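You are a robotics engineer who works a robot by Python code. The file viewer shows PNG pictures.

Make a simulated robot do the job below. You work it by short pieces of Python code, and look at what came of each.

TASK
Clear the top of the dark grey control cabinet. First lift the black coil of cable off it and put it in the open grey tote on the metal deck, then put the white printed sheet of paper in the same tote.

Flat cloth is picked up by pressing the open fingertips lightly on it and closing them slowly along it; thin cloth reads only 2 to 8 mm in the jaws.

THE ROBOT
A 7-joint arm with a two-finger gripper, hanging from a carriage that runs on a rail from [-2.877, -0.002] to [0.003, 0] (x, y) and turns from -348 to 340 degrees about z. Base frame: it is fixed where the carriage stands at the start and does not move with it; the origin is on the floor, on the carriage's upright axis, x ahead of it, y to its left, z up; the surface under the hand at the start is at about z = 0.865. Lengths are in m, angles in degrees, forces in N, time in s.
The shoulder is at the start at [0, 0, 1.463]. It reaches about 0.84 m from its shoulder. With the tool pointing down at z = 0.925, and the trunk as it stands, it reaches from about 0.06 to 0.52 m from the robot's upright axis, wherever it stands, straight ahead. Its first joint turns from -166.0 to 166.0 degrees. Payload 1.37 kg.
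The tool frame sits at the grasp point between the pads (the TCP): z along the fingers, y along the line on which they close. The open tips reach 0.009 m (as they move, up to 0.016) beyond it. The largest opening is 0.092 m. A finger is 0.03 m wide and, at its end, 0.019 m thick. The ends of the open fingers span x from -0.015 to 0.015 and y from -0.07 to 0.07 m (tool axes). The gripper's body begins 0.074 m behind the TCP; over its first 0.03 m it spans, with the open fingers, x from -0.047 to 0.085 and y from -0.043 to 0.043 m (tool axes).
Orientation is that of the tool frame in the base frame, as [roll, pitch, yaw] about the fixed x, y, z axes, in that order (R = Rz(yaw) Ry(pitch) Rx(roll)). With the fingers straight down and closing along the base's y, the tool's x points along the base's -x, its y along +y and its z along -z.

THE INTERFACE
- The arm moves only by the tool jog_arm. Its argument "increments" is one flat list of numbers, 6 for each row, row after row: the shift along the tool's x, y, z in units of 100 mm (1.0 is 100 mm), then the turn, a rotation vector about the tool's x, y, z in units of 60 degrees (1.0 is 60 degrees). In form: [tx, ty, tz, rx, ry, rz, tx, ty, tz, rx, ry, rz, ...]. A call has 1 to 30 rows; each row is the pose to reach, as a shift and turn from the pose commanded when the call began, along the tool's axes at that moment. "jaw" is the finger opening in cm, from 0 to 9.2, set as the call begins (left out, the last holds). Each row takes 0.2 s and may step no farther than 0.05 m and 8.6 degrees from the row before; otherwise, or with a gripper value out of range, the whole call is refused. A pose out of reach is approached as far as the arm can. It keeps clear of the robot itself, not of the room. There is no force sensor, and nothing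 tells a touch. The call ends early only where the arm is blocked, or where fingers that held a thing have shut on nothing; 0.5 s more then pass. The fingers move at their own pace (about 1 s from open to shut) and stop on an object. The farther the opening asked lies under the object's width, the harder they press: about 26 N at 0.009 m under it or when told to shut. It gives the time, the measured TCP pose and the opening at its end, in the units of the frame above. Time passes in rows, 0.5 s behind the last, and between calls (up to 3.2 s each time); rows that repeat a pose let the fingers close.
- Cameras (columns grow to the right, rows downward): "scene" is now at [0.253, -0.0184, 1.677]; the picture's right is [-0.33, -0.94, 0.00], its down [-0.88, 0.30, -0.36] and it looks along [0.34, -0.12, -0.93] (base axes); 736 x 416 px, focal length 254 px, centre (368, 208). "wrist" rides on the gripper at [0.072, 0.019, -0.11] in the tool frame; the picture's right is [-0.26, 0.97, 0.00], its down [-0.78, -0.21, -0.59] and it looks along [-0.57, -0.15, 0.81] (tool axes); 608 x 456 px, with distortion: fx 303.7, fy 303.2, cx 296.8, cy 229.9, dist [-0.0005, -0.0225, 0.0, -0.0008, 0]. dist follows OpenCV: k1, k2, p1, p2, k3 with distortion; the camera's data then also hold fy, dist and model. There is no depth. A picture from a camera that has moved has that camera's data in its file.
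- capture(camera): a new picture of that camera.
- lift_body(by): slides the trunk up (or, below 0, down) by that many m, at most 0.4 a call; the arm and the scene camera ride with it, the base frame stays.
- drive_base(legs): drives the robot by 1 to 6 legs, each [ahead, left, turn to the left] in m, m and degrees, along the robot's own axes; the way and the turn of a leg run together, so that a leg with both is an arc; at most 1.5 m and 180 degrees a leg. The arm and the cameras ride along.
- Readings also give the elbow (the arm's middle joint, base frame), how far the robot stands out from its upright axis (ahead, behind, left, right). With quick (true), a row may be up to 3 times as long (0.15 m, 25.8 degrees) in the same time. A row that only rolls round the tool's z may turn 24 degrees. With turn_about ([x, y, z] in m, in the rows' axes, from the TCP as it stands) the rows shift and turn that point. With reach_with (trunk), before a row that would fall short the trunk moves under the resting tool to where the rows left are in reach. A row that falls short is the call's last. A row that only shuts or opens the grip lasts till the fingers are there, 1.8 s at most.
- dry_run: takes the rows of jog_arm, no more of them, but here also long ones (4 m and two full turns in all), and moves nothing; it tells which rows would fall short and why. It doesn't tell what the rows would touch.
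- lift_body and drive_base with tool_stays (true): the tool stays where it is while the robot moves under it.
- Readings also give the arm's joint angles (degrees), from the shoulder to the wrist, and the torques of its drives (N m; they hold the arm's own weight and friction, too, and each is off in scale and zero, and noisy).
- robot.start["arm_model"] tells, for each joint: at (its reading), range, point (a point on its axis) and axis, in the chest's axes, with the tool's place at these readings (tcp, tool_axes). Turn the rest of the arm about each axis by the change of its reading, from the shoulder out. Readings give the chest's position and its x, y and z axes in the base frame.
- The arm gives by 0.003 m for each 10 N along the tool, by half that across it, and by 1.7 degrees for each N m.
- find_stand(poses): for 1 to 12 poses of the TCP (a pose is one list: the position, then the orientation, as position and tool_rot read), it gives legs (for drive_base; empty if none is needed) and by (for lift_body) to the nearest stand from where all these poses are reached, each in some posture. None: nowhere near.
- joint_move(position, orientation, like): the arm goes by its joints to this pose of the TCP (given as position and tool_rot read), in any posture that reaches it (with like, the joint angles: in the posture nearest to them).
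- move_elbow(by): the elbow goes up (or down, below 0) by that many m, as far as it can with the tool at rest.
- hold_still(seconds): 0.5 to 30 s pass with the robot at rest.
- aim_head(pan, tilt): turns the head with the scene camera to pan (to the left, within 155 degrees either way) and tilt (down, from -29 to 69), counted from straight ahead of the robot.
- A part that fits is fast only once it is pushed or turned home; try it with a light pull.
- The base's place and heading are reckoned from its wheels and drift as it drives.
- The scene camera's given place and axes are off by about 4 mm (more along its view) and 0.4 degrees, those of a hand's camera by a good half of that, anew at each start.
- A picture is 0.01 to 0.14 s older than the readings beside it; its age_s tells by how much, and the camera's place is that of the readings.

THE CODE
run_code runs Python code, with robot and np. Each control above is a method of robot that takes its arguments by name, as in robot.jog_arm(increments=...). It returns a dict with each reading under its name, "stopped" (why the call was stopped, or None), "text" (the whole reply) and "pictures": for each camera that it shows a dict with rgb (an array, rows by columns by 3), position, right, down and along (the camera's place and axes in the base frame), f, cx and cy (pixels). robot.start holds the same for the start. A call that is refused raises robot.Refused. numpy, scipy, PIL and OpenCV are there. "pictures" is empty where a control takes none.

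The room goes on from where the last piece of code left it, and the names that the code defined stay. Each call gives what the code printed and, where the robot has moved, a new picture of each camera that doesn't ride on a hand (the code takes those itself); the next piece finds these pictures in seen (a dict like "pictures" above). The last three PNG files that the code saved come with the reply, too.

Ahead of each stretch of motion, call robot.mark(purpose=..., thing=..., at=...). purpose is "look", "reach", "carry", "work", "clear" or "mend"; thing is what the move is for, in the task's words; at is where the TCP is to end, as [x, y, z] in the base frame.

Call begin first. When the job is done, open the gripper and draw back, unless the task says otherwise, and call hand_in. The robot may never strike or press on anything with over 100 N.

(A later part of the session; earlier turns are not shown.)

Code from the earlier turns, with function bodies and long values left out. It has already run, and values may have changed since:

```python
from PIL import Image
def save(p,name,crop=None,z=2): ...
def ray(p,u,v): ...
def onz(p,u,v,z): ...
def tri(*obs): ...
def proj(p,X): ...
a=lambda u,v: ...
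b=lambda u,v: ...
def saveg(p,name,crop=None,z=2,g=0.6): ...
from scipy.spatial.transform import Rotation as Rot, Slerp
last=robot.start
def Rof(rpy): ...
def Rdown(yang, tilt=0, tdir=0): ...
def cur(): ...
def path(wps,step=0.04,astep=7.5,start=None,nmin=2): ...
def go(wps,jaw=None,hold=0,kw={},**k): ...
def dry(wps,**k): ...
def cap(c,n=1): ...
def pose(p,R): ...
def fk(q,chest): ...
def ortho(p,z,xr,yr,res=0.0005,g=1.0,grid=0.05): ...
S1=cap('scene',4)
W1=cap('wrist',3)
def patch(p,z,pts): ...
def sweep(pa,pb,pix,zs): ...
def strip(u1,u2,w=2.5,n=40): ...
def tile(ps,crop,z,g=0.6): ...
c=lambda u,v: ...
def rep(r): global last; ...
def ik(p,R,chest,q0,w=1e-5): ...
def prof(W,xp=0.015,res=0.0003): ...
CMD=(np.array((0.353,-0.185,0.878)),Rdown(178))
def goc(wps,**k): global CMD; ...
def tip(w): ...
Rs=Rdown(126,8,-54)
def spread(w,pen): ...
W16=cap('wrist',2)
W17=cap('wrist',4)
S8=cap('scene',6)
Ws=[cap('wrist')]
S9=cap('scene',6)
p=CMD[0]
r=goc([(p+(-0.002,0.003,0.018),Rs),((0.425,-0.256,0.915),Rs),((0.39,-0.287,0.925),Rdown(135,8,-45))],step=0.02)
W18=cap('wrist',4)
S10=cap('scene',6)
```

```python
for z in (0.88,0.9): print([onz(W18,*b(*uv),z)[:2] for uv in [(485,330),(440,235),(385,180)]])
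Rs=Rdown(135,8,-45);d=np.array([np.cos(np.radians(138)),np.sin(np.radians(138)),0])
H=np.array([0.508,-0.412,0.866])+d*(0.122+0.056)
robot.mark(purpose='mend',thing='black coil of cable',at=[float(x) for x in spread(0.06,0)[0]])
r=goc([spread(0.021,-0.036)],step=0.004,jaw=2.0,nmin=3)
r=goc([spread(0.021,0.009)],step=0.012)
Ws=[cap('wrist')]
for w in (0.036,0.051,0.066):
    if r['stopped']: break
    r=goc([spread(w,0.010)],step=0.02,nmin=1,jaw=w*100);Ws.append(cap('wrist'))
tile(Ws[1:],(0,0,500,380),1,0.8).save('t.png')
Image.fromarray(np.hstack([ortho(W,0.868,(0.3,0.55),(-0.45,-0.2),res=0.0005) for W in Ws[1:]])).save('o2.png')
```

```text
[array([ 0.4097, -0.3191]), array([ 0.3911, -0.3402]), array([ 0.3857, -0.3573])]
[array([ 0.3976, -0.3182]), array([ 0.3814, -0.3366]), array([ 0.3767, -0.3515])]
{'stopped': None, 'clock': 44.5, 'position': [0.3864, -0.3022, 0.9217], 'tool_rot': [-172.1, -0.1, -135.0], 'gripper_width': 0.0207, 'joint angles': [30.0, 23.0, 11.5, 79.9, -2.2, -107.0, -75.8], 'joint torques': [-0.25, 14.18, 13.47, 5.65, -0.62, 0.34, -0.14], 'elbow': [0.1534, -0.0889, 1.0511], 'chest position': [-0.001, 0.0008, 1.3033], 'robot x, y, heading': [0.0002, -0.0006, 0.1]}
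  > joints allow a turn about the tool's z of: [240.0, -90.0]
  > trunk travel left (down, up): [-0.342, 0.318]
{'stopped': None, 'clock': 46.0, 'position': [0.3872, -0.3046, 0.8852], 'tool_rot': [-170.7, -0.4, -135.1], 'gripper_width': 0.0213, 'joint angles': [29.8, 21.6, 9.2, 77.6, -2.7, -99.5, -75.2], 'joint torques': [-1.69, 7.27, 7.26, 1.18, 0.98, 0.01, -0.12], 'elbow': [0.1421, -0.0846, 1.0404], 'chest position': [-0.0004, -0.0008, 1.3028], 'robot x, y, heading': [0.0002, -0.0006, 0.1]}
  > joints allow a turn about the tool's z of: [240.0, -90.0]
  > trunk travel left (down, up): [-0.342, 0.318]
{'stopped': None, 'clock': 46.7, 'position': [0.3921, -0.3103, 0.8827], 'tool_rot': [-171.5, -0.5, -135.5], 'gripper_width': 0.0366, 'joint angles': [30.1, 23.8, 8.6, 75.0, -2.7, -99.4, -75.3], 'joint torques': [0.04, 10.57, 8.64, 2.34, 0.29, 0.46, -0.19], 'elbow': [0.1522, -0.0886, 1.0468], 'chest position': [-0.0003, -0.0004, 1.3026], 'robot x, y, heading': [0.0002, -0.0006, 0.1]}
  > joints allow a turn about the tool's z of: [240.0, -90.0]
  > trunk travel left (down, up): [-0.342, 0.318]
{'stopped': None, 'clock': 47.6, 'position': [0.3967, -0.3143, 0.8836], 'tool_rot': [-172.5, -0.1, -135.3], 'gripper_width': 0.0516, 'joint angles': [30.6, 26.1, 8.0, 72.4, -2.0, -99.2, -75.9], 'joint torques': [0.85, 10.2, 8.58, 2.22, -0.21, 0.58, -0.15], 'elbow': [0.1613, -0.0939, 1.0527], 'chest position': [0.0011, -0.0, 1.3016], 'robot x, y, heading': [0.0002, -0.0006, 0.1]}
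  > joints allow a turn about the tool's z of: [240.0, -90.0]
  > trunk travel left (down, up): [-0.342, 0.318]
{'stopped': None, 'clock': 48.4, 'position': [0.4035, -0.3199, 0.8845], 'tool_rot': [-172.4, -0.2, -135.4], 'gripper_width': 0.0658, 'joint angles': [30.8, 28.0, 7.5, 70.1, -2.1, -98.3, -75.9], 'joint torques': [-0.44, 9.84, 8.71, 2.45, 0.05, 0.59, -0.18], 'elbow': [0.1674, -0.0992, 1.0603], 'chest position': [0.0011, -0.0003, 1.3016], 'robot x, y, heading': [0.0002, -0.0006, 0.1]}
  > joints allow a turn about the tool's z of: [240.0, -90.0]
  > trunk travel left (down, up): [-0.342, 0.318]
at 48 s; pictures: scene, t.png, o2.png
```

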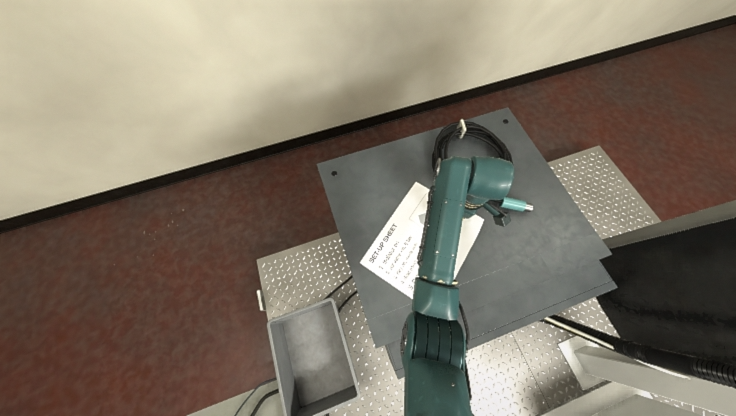

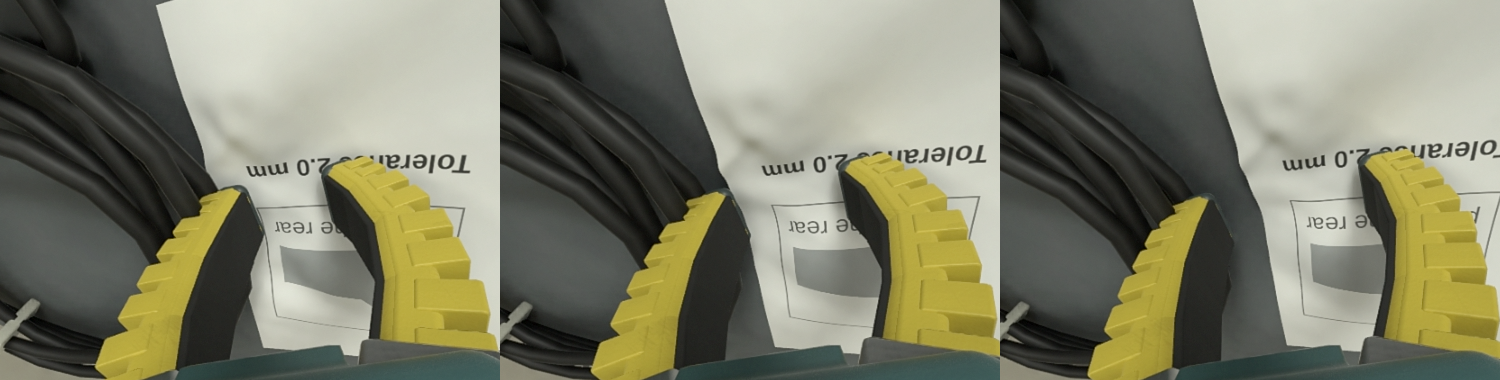

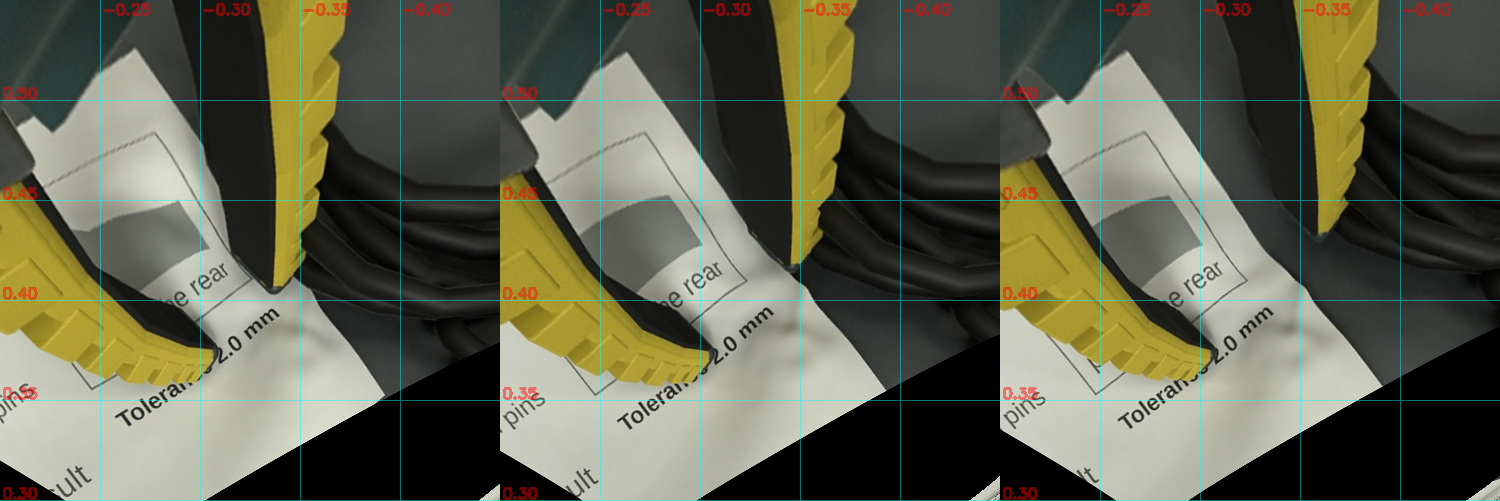

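```python
robot.mark(purpose='reach',thing='black coil of cable',at=[0.434,-0.41,0.886])
p=CMD[0]
r=goc([(p+(-0.002,0.002,0.058),Rs)],step=0.012)
W19=cap('wrist',3);saveg(W19,'w.png',g=0.8)
Image.fromarray(ortho(W19,0.888,(0.3,0.65),(-0.56,-0.2),res=0.0004,g=0.7)).save('o2.png')
S11=cap('scene',6)
Image.fromarray(ortho(S11,0.886,(0.15,0.72),(-0.6,0.02),res=0.0006,g=1.0)).save('o.png')
```

```text
{'stopped': None, 'clock': 50.0, 'position': [0.4006, -0.3169, 0.9341], 'tool_rot': [-172.1, -0.2, -135.1], 'gripper_width': 0.0659, 'joint angles': [30.5, 27.3, 11.9, 74.9, -2.3, -106.6, -76.2], 'joint torques': [-0.05, 15.88, 14.2, 5.23, -0.54, 0.15, -0.13], 'elbow': [0.1733, -0.0998, 1.07], 'chest position': [0.0007, -0.0, 1.3016], 'robot x, y, heading': [0.0002, -0.0006, 0.1]}
  > joints allow a turn about the tool's z of: [240.0, -90.0]
  > trunk travel left (down, up): [-0.342, 0.318]
at 50 s; pictures: scene, w.png, o2.png, o.png
```

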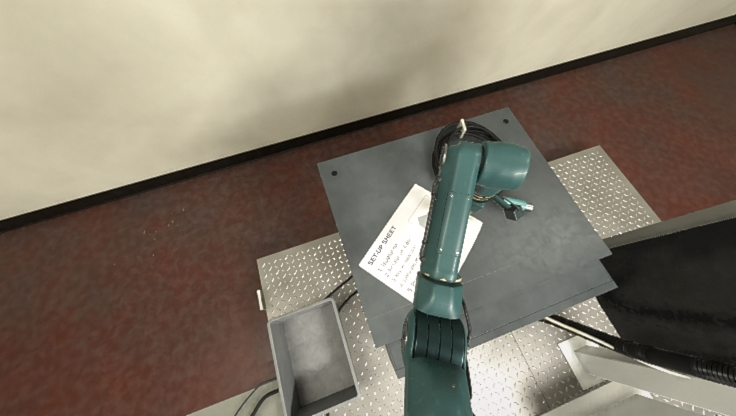

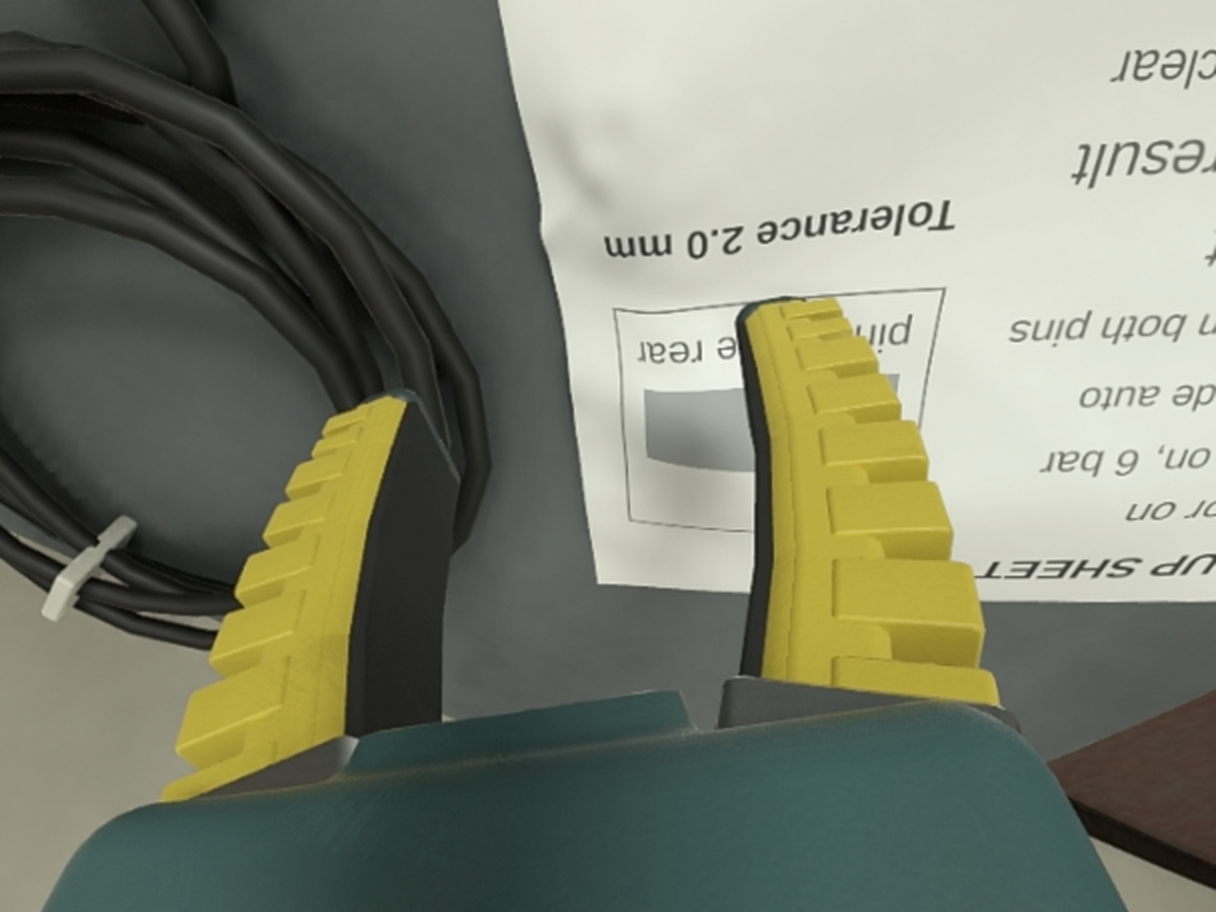

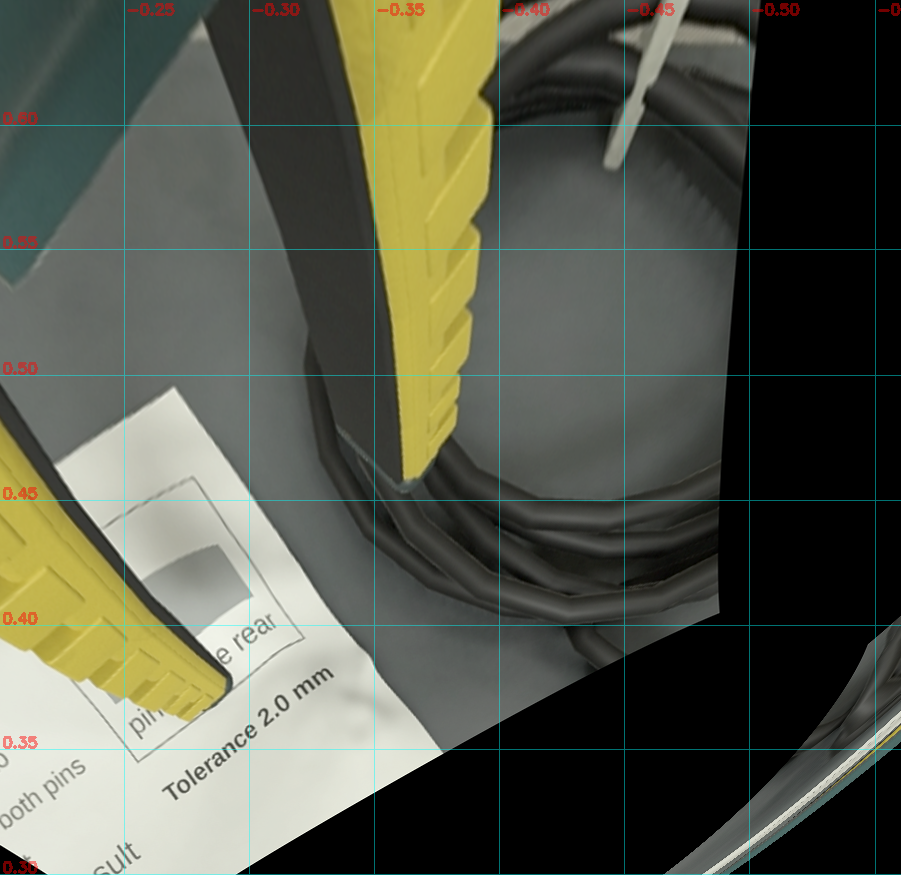

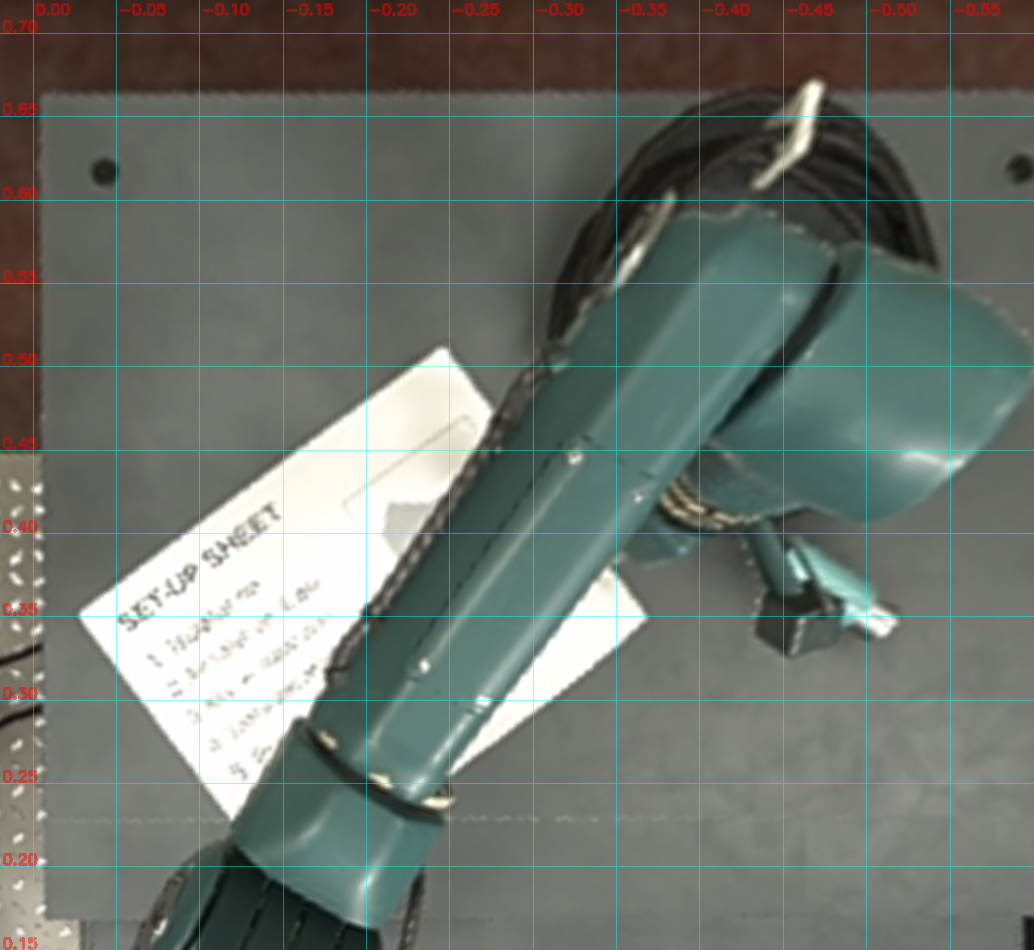

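```python
wp=[((0.408,-0.35,0.955),Rdown(150,5,-35)),((0.427,-0.410,0.958),Rdown(169,1,-11))]
dry(wp,start=CMD,step=0.03)
r=goc(wp,step=0.03,jaw=6.4)
W20=cap('wrist',3);saveg(W20,'w.png',g=0.8)
Image.fromarray(ortho(W20,0.89,(0.3,0.65),(-0.56,-0.2),res=0.0004,g=0.7)).save('o2.png')
```

```text
6 rows every row is in reach
{'stopped': None, 'clock': 51.7, 'position': [0.4256, -0.4097, 0.9585], 'tool_rot': [-179.2, 0.0, -101.3], 'gripper_width': 0.0637, 'joint angles': [38.2, 62.2, -1.4, 35.3, 0.4, -95.5, -117.0], 'joint torques': [-0.48, 20.78, 15.26, 5.67, -0.72, 0.05, -0.09], 'elbow': [0.2291, -0.1794, 1.1872], 'chest position': [0.0006, 0.0001, 1.3016], 'robot x, y, heading': [0.0002, -0.0006, 0.1]}
  > joints allow a turn about the tool's z of: [280.0, -50.0]
  > trunk travel left (down, up): [-0.342, 0.318]
at 52 s; pictures: scene, w.png, o2.png
```

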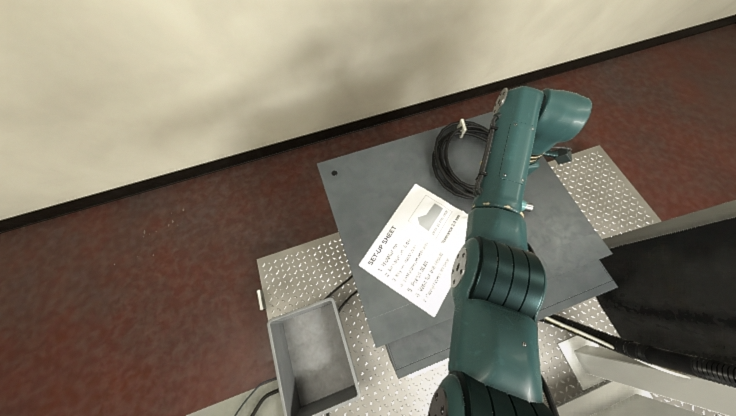

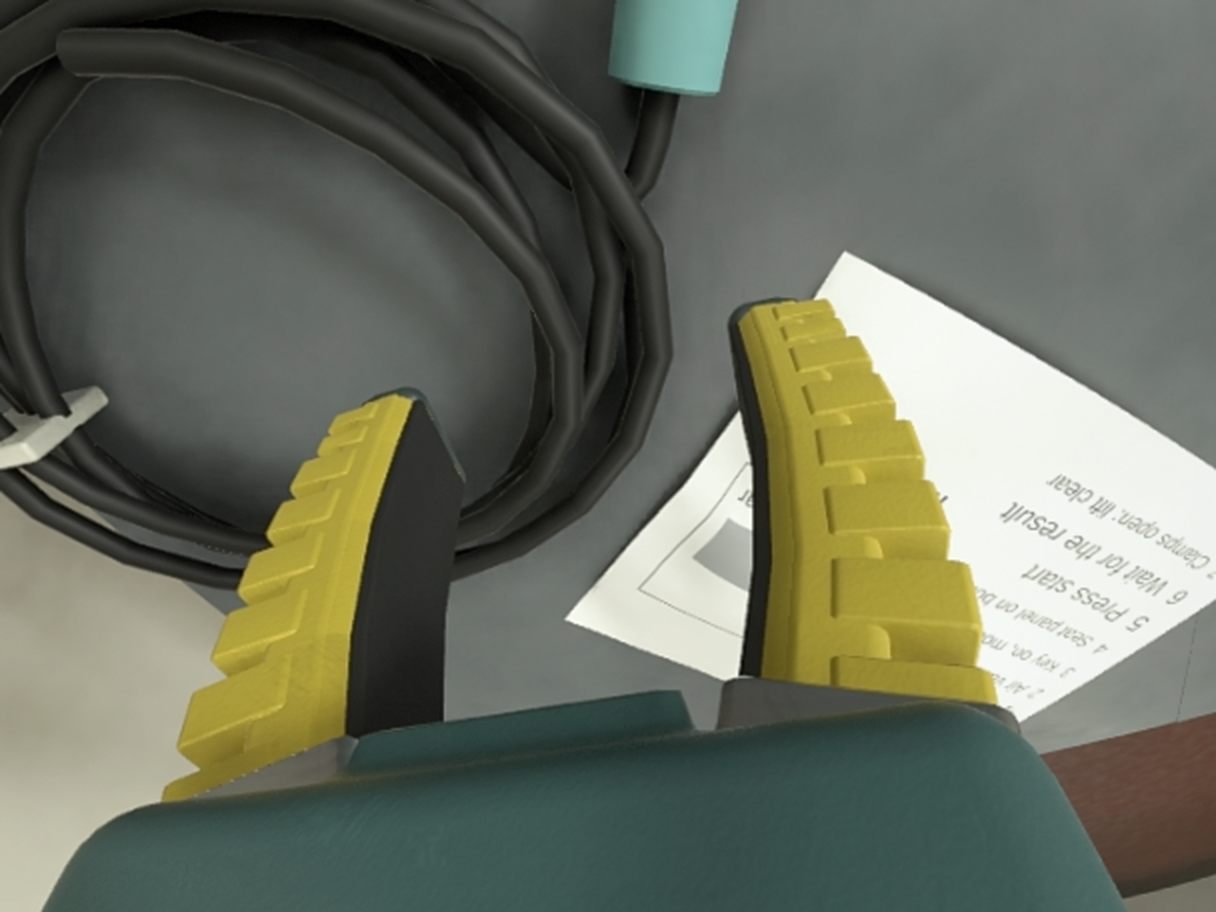

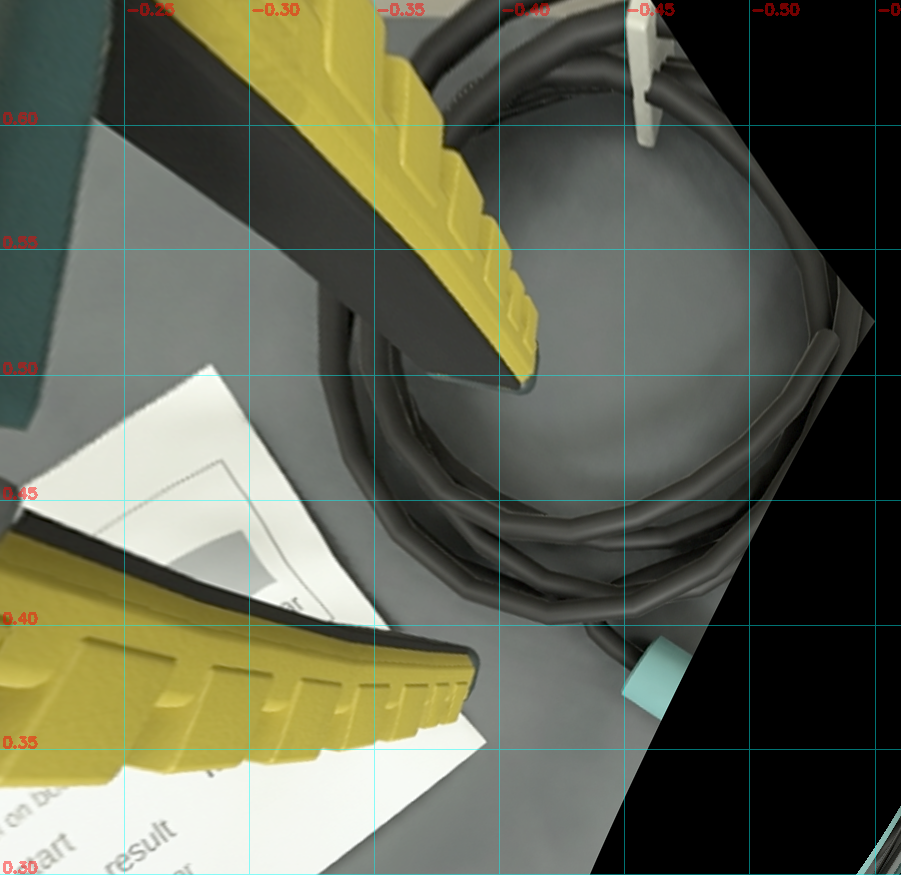

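```python
r=robot.lift_body(by=-0.072);rep(r)
if abs(r['position'][2]-0.886)<0.004:
    r=robot.jog_arm(increments=[0]*6,jaw=0);rep(r)
    W21=cap('wrist',2)
    if 0.02<r['gripper_width']<0.036:
        robot.mark(purpose='carry',thing='black coil of cable',at=[0.055,0.26,0.2])
        r=robot.lift_body(by=0.11);rep(r)
        W22=cap('wrist',2);tile([W21,W22],(0,0,608,456),1,0.75).save('t.png')
```

```text
{'stopped': None, 'clock': 53.2, 'position': [0.4251, -0.4093, 0.8878], 'tool_rot': [-179.0, -0.2, -101.3], 'gripper_width': 0.0637, 'joint angles': [38.1, 61.9, -1.3, 35.7, 0.3, -95.3, -116.8], 'joint torques': [-0.21, 20.63, 14.34, 5.11, -0.61, 0.19, -0.09], 'elbow': [0.2286, -0.179, 1.1172], 'chest position': [-0.0011, 0.0005, 1.2331], 'robot x, y, heading': [0.0002, -0.0006, 0.1]}
  > trunk travel left (down, up): [-0.27, 0.39]
{'stopped': None, 'clock': 54.2, 'position': [0.4266, -0.4094, 0.8883], 'tool_rot': [-179.1, -0.2, -101.3], 'gripper_width': 0.0254, 'joint angles': [38.1, 62.2, -1.4, 35.3, 0.2, -95.3, -116.8], 'joint torques': [-0.08, 19.65, 13.58, 4.63, -0.43, 0.62, -0.1], 'elbow': [0.229, -0.1793, 1.1171], 'chest position': [-0.0012, 0.0006, 1.2333], 'robot x, y, heading': [0.0002, -0.0006, 0.1]}
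  > joints allow a turn about the tool's z of: [280.0, -50.0]
  > trunk travel left (down, up): [-0.27, 0.39]
{'stopped': None, 'clock': 56.1, 'position': [0.425, -0.4087, 0.9969], 'tool_rot': [-179.5, 0.0, -101.2], 'gripper_width': 0.0274, 'joint angles': [38.1, 60.3, 4.1, 31.1, 0.2, -95.0, -116.8], 'joint torques': [-0.19, 24.46, 18.09, 7.56, -0.73, 0.49, -0.12], 'elbow': [0.2278, -0.1776, 1.2271], 'chest position': [-0.0003, -0.0009, 1.34], 'robot x, y, heading': [0.0002, -0.0006, 0.1]}
  > trunk travel left (down, up): [-0.38, 0.28]
at 56 s; pictures: scene, t.png
```

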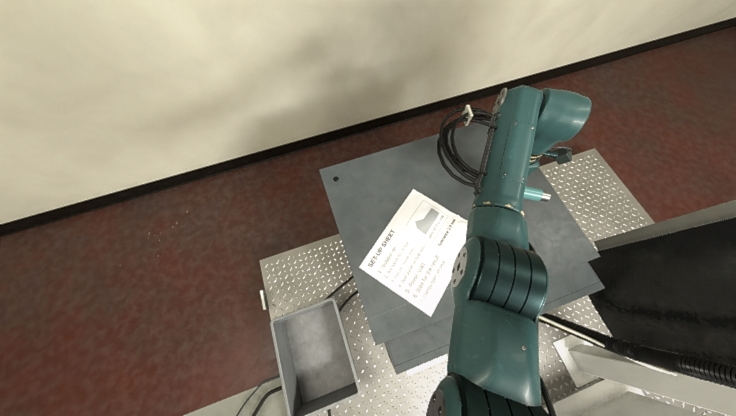

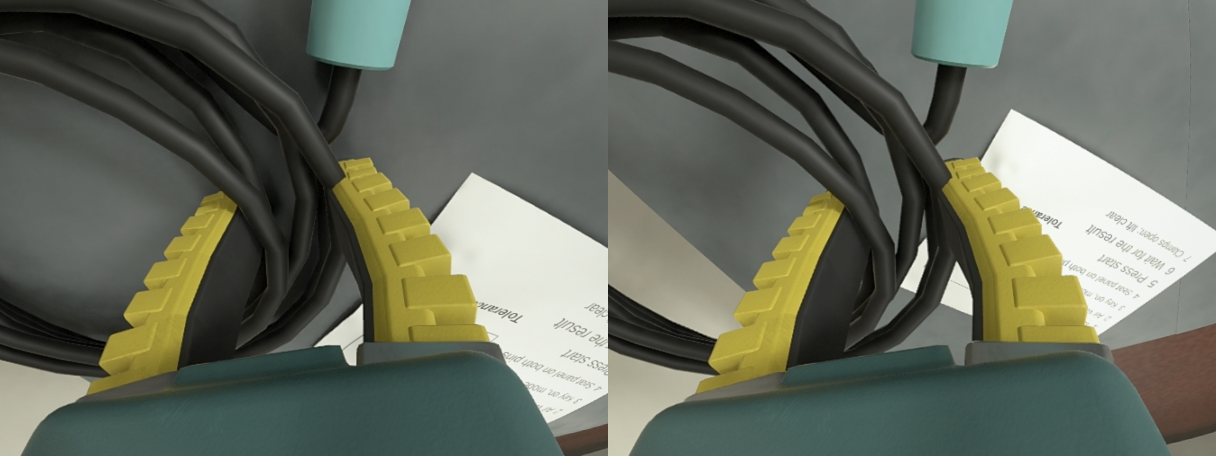

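```python
for uv in [(1180,360),(1170,402)]:
    o,dd=ray(W1,*b(*uv));print('key',o+dd*(0.06-o[0])/dd[0])
CMD=(np.array((0.426,-0.409,0.998)),Rdown(169,1,-11))
Rt=Rdown(176,1,-4)
wp=[((0.475,-0.15,0.99),Rdown(171,1,-9)),((0.42,0.13,0.96),Rdown(173,1,-7)),((0.29,0.255,0.86),Rdown(175,1,-5)),((0.13,0.275,0.70),Rt),((0.061,0.275,0.61),Rt)]
dry(wp,start=CMD)
rows=path(wp,start=CMD);q=np.array(last['joint angles']);ch=last['chest position']
for k,row in enumerate(rows):
    p=CMD[0]+CMD[1].apply(row[:3]/10);R=CMD[1]*Rot.from_rotvec(np.radians(row[3:]*60))
    q,e=ik(p,R,ch,q);P,_=fk(q,ch)
    if k%3==0 or k==len(rows)-1: print(k,p.round(3),q.round(0),'j3',P[2].round(3),'elbow',P[3].round(3),round(e,4))
```

```text
key [ 0.06   -0.1973  0.852 ]
key [ 0.06   -0.1643  0.8556]
28 rows every row is in reach
0 [ 0.433 -0.389  0.998] [  36.   55.    8.   36.    0.  -98. -115.] j3 [ 0.103 -0.076  1.25 ] elbow [ 0.228 -0.167  1.21 ] 0.0
3 [ 0.464 -0.269  0.995] [  24.   38.   18.   54.    0. -108. -104.] j3 [ 0.087 -0.039  1.216] elbow [ 0.222 -0.098  1.156] 0.0
6 [ 0.475 -0.15   0.99 ] [  10.   26.   25.   64.    0. -113.  -91.] j3 [ 0.066 -0.013  1.2  ] elbow [ 0.206 -0.039  1.127] 0.0
9 [ 0.463 -0.023  0.982] [  -5.   15.   32.   69.   -0. -115.  -77.] j3 [0.04  0.003 1.19 ] elbow [0.178 0.014 1.108] 0.0
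12 [0.433 0.096 0.967] [ -21.    9.   34.   72.   -1. -114.  -62.] j3 [0.024 0.008 1.186] elbow [0.147 0.055 1.097] 0.0
15 [0.38  0.191 0.932] [ -35.    5.   32.   75.   -1. -111.  -49.] j3 [0.011 0.007 1.185] elbow [0.11  0.077 1.081] 0.0
18 [0.293 0.254 0.863] [ -50.   -3.   28.   77.   -1. -102.  -35.] j3 [-0.006 -0.007  1.184] elbow [0.057 0.068 1.058] 0.0
21 [0.207 0.27  0.783] [-63. -10.  22.  77.  -1. -89. -22.] j3 [-0.012 -0.024  1.186] elbow [0.019 0.037 1.042] 0.0
24 [0.122 0.275 0.691] [-78.  -8.  14.  67.  -1. -72.  -7.] j3 [-0.005 -0.023  1.186] elbow [0.005 0.026 1.034] 0.0
27 [0.061 0.275 0.61 ] [-91.   3.   3.  47.  -1. -54.   5.] j3 [-0.     0.009  1.184] elbow [-0.001  0.061  1.033] 0.0
at 56 s; pictures: scene
```

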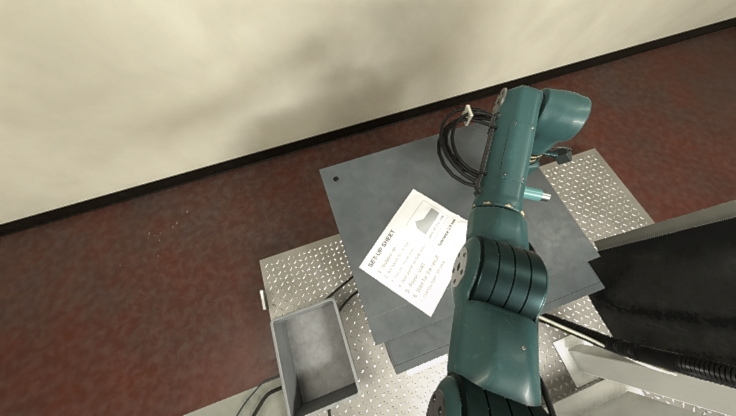

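```python
robot.mark(purpose='carry',thing='black coil of cable',at=[0.061,0.275,0.195])
r=goc(wp)
S12=cap('scene',4);W23=cap('wrist',3)
save(S12,'a.png',(200,200,480,416),4);saveg(W23,'w.png',g=0.8)
```

```text
{'stopped': None, 'clock': 62.7, 'position': [0.0622, 0.2762, 0.6095], 'tool_rot': [-179.2, -0.2, -94.1], 'gripper_width': 0.0274, 'joint angles': [-90.3, 5.6, -1.3, 49.1, -0.9, -53.7, 4.9], 'joint torques': [-0.15, 8.86, 9.79, 4.47, -1.06, -0.17, -0.08], 'elbow': [-0.0, 0.0614, 1.0312], 'chest position': [-0.0001, -0.0002, 1.342], 'robot x, y, heading': [0.0002, -0.0006, 0.1]}
  > joints allow a turn about the tool's z of: [160.0, -170.0]
  > trunk travel left (down, up): [-0.38, 0.28]
at 63 s; pictures: scene, a.png, w.png
```

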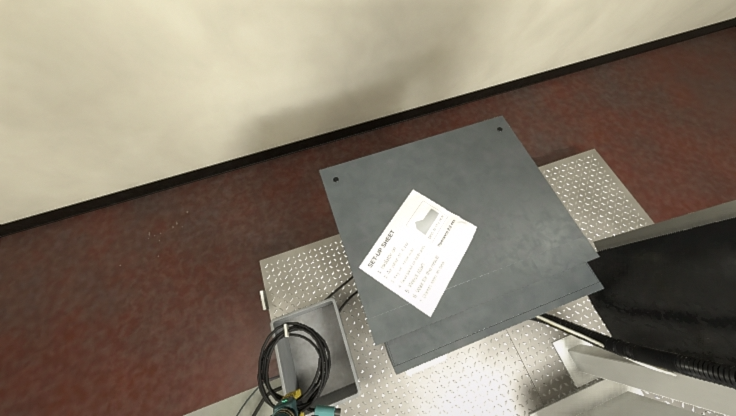

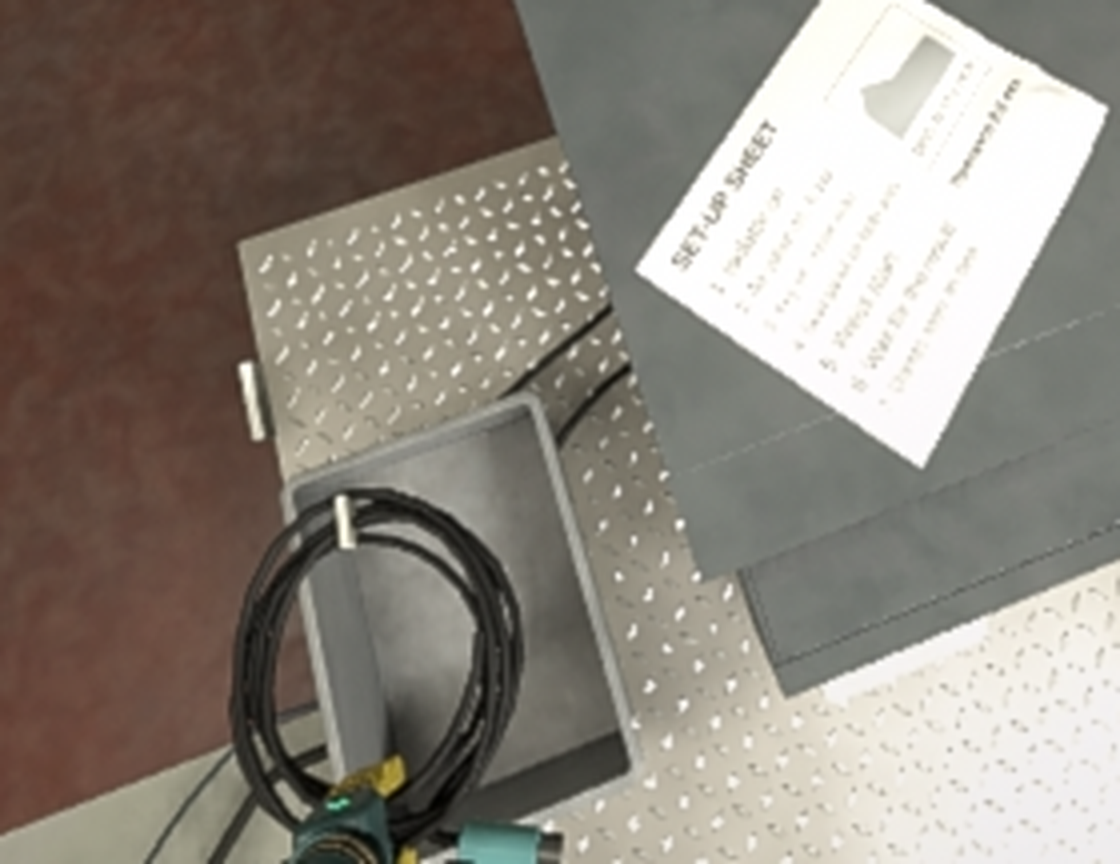

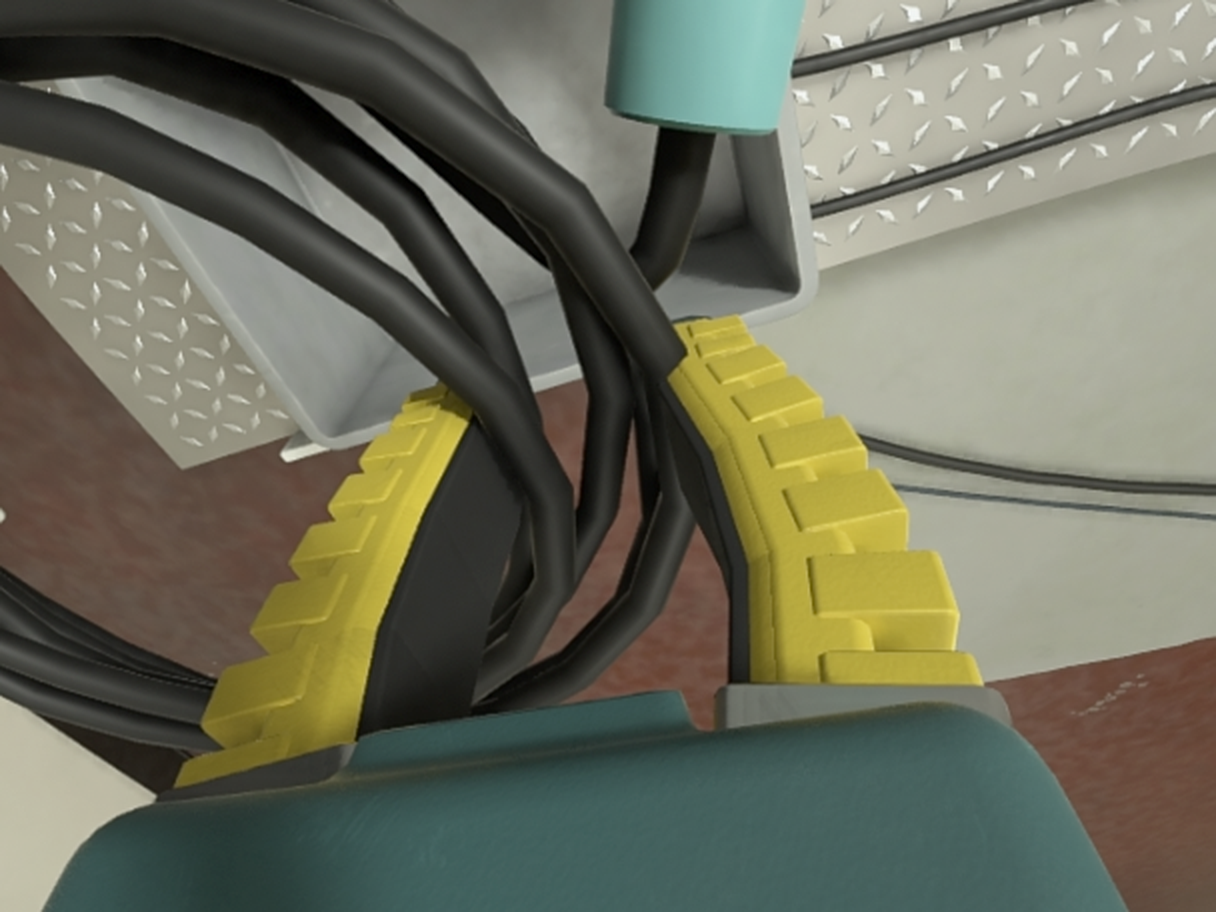

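```python
print('NL inner',tri((S1,*a(243,1191)),(W23,*b(799,292))))
print('FL inner',tri((S1,*a(168,845)),(W23,*b(326,438))))
print('floor NL',tri((S1,*a(272,1143)),(W23,*b(750,225))))
print('deck',tri((S1,*a(110,617)),(W23,*b(181,469))))
for z in (0.27,0.30,0.33): print(z,[onz(W23,*b(*uv),z)[:2] for uv in [(799,292),(326,438),(778,135),(150,190)]])
Image.fromarray(ortho(S12,0.605,(-0.1,0.45),(0.0,0.55),res=0.0007)).save('o.png')
r=robot.lift_body(by=-0.22);rep(r)
W24=cap('wrist',3);saveg(W24,'w.png',g=0.8)
```

```text
NL inner (array([-0.0485,  0.4127,  0.269 ]), [0.0011, 0.0011])
FL inner (array([0.332 , 0.3934, 0.3248]), [0.007, 0.007])
floor NL (array([-0.0527,  0.4242,  0.0588]), [0.0053, 0.0053])
deck (array([0.6817, 0.4686, 0.1259]), [0.0097, 0.0097])
0.27 [array([-0.0473,  0.412 ]), array([0.3728, 0.411 ]), array([-0.0499,  0.3001]), array([0.3709, 0.1886])]
0.3 [array([-0.0416,  0.3982]), array([0.3504, 0.3972]), array([-0.0441,  0.2937]), array([0.3487, 0.1897])]
0.33 [array([-0.0359,  0.3844]), array([0.3281, 0.3835]), array([-0.0382,  0.2874]), array([0.3265, 0.1908])]
{'stopped': None, 'clock': 66.0, 'position': [0.0606, 0.2752, 0.3904], 'tool_rot': [-179.2, -0.2, -94.1], 'gripper_width': 0.0274, 'joint angles': [-90.3, 5.5, -1.3, 49.7, -0.9, -54.2, 5.0], 'joint torques': [-0.15, 9.0, 9.4, 4.33, -1.05, -0.02, -0.12], 'elbow': [-0.0039, 0.0587, 0.8113], 'chest position': [0.0002, -0.0007, 1.1206], 'robot x, y, heading': [0.0002, -0.0006, 0.1]}
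  > trunk travel left (down, up): [-0.16, 0.5]
at 66 s; pictures: scene, o.png, w.png
```

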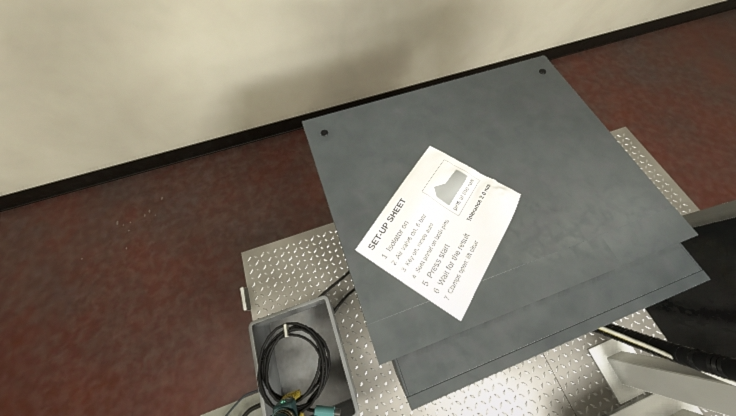

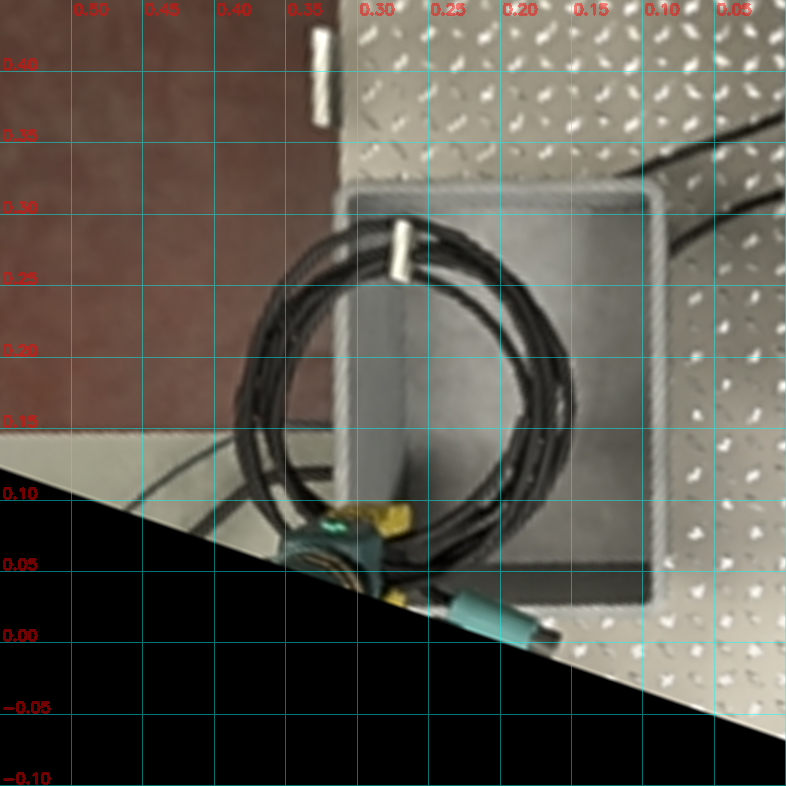

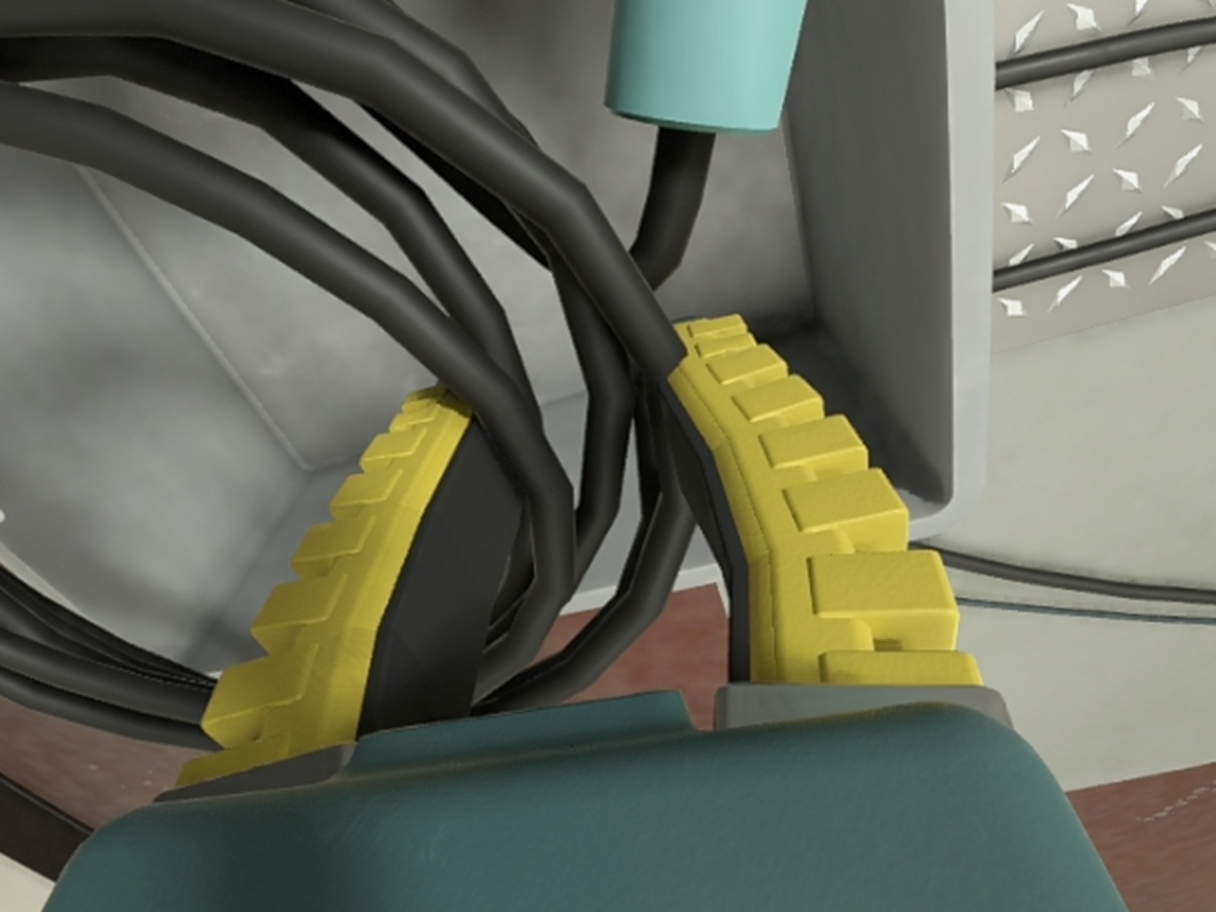

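```python
print('NL inner',tri((W24,*b(949,503)),(W23,*b(799,292))))
print('floor NL',tri((W24,*b(818,322)),(W23,*b(750,225))))
for z in (0.10,0.12,0.14,0.16): print(z,[onz(W24,*b(*uv),z)[:2] for uv in [(818,322),(307,468),(110,205),(785,130),(560,400)]],[onz(W23,*b(*uv),z)[:2] for uv in [(750,225),(300,185),(735,145),(530,298)]])
S13=cap('scene',4)
Image.fromarray(np.hstack([ortho(S13,z,(-0.1,0.42),(0.05,0.5),res=0.0007) for z in (0.30,0.385)])).save('o.png')
zs=np.arange(0,0.5,0.005)
print('deck',sweep(S1,S13,strip((150,680),(350,620),10,100),zs))
print('rimL',sweep(S1,S13,strip((170,860),(190,960),1.5),zs),'rimR',sweep(S1,S13,strip((400,830),(465,1040),1.5),zs))
ch=[0,0,0.961]
for y in (0.275,0.26):
  for R,nm in [(Rt,'lvl'),(Rdown(176,8,176),'far down 8'),(Rdown(176,8,80),'out 8'),(Rdown(176,10,130),'mix')]:
    for z in np.arange(0.23,0.14,-0.002):
        q,e=ik(np.array((0.061,y,z)),R,ch,[-90,15,-1,30,0,-45,5])
        if e>2e-4: break
    print(y,nm,round(z,3),q.round(0))
```

```text
NL inner (array([-0.037 ,  0.3859,  0.3262]), [0.0004, 0.0004])
floor NL (array([-0.0376,  0.3903,  0.1493]), [0.0003, 0.0003])
0.1 [array([-0.0483,  0.416 ]), array([0.3681, 0.4095]), array([0.3655, 0.1886]), array([-0.0457,  0.2888]), array([0.1451, 0.4166])] [array([-0.0438,  0.4064]), array([0.3547, 0.2291]), array([-0.0445,  0.3316]), array([0.1898, 0.405 ])]
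0.12 [array([-0.0441,  0.4055]), array([0.3516, 0.3994]), array([0.3492, 0.1895]), array([-0.0416,  0.2847]), array([0.1397, 0.4061])] [array([-0.0412,  0.3999]), array([0.3444, 0.2283]), array([-0.0418,  0.3275]), array([0.1849, 0.3985])]
0.14 [array([-0.0398,  0.395 ]), array([0.3351, 0.3892]), array([0.3328, 0.1903]), array([-0.0374,  0.2805]), array([0.1343, 0.3955])] [array([-0.0386,  0.3934]), array([0.3342, 0.2275]), array([-0.0392,  0.3234]), array([0.18  , 0.3921])]
0.16 [array([-0.0356,  0.3845]), array([0.3186, 0.379 ]), array([0.3164, 0.1911]), array([-0.0333,  0.2764]), array([0.1289, 0.385 ])] [array([-0.036 ,  0.3869]), array([0.324 , 0.2267]), array([-0.0365,  0.3193]), array([0.1751, 0.3856])]
deck (np.float64(0.12), np.float64(0.845))
rimL (np.float64(0.315), np.float64(0.962)) rimR (np.float64(0.285), np.float64(0.932))
0.275 lvl 0.194 [-91.  27. -13.  19.  -2. -33.   6.]
0.275 far down 8 0.196 [-83.  27. -13.  22.  13. -37. -13.]
0.275 out 8 0.182 [-91.  23. -13.  19.  -4. -22.   9.]
0.275 mix 0.184 [-84.  25. -13.  22.  16. -28. -16.]
0.26 lvl 0.186 [-91.  25. -13.  19.  -2. -32.   6.]
0.26 far down 8 0.19 [-83.  26. -13.  22.  13. -36. -14.]
0.26 out 8 0.174 [-91.  22. -13.  19.  -4. -20.   9.]
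0.26 mix 0.178 [-83.  23. -13.  22.  16. -27. -17.]
at 66 s; pictures: o.png
```

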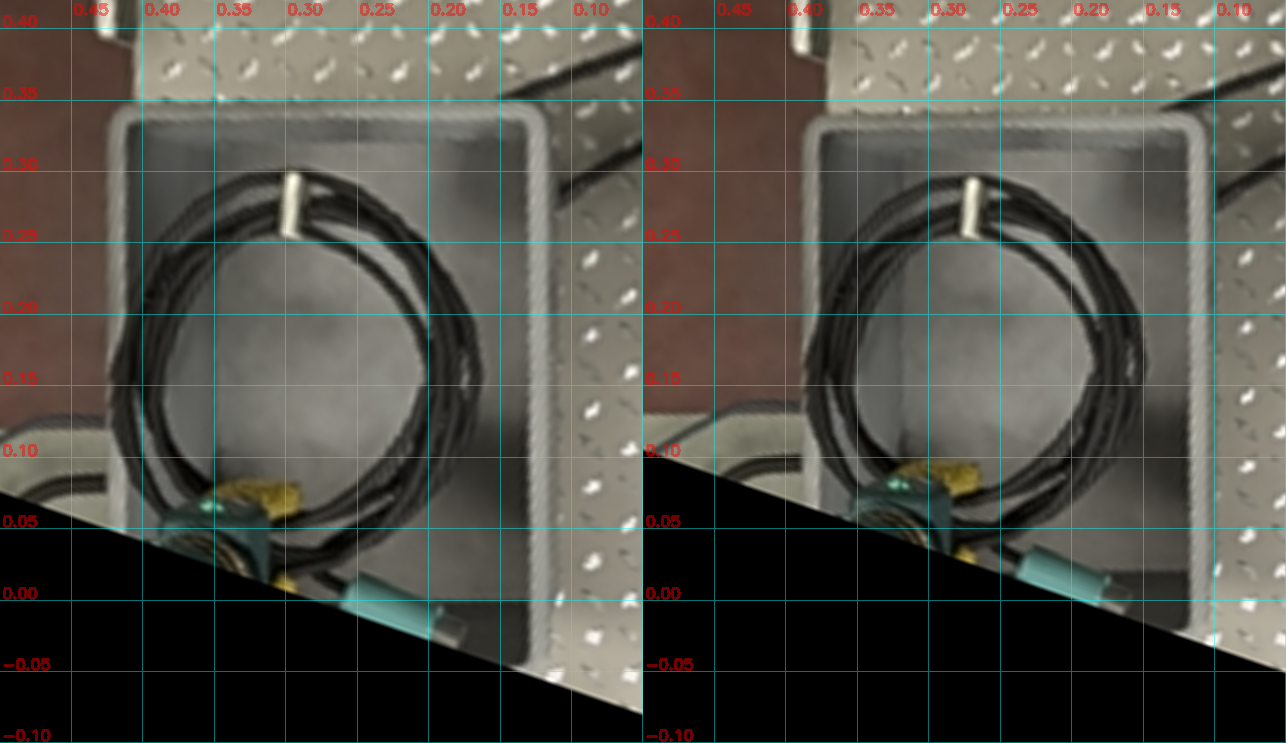

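```python
robot.mark(purpose='carry',thing='black coil of cable',at=[0.061,0.265,0.182])
r=robot.lift_body(by=-0.16);rep(r)
CMD=(np.array(r['position']),Rt)
for z in (0.186,0.182,0.178,0.174):
    print(z);dry([((0.06,0.265,z),Rdown(176,7,90))],start=CMD,step=0.012)
W25=cap('wrist',3);saveg(W25,'w.png',g=0.8)
S14=cap('scene',4);save(S14,'a.png',(200,260,420,416),5)
```

```text
{'stopped': None, 'clock': 68.5, 'position': [0.0601, 0.2758, 0.2322], 'tool_rot': [-179.2, -0.2, -94.1], 'gripper_width': 0.0274, 'joint angles': [-90.3, 5.6, -1.5, 49.7, -1.0, -54.0, 4.9], 'joint torques': [-0.12, 8.7, 9.52, 4.37, -1.08, 0.0, -0.13], 'elbow': [0.0029, 0.0625, 0.6533], 'chest position': [-0.0005, 0.0003, 0.9616], 'robot x, y, heading': [0.0002, -0.0006, 0.1]}
  > trunk travel left (down, up): [0.0, 0.66]
0.186
5 rows every row is in reach
0.182
5 rows every row is in reach
0.178
5 rows would fall short: row 5 (row 5: the arm is stretched; short by 0.004 m and 0.0 degrees; another posture of the arm reaches the last pose; with reach_with the robot looks for a place from which the rows are in reach)
0.174
6 rows would fall short: row 5, 6 (row 5: the arm is stretched; short by 0.004 m and 0.0 degrees; another posture of the arm reaches the last pose; with reach_with the robot looks for a place from which the rows are in reach)
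at 69 s; pictures: scene, w.png, a.png
```

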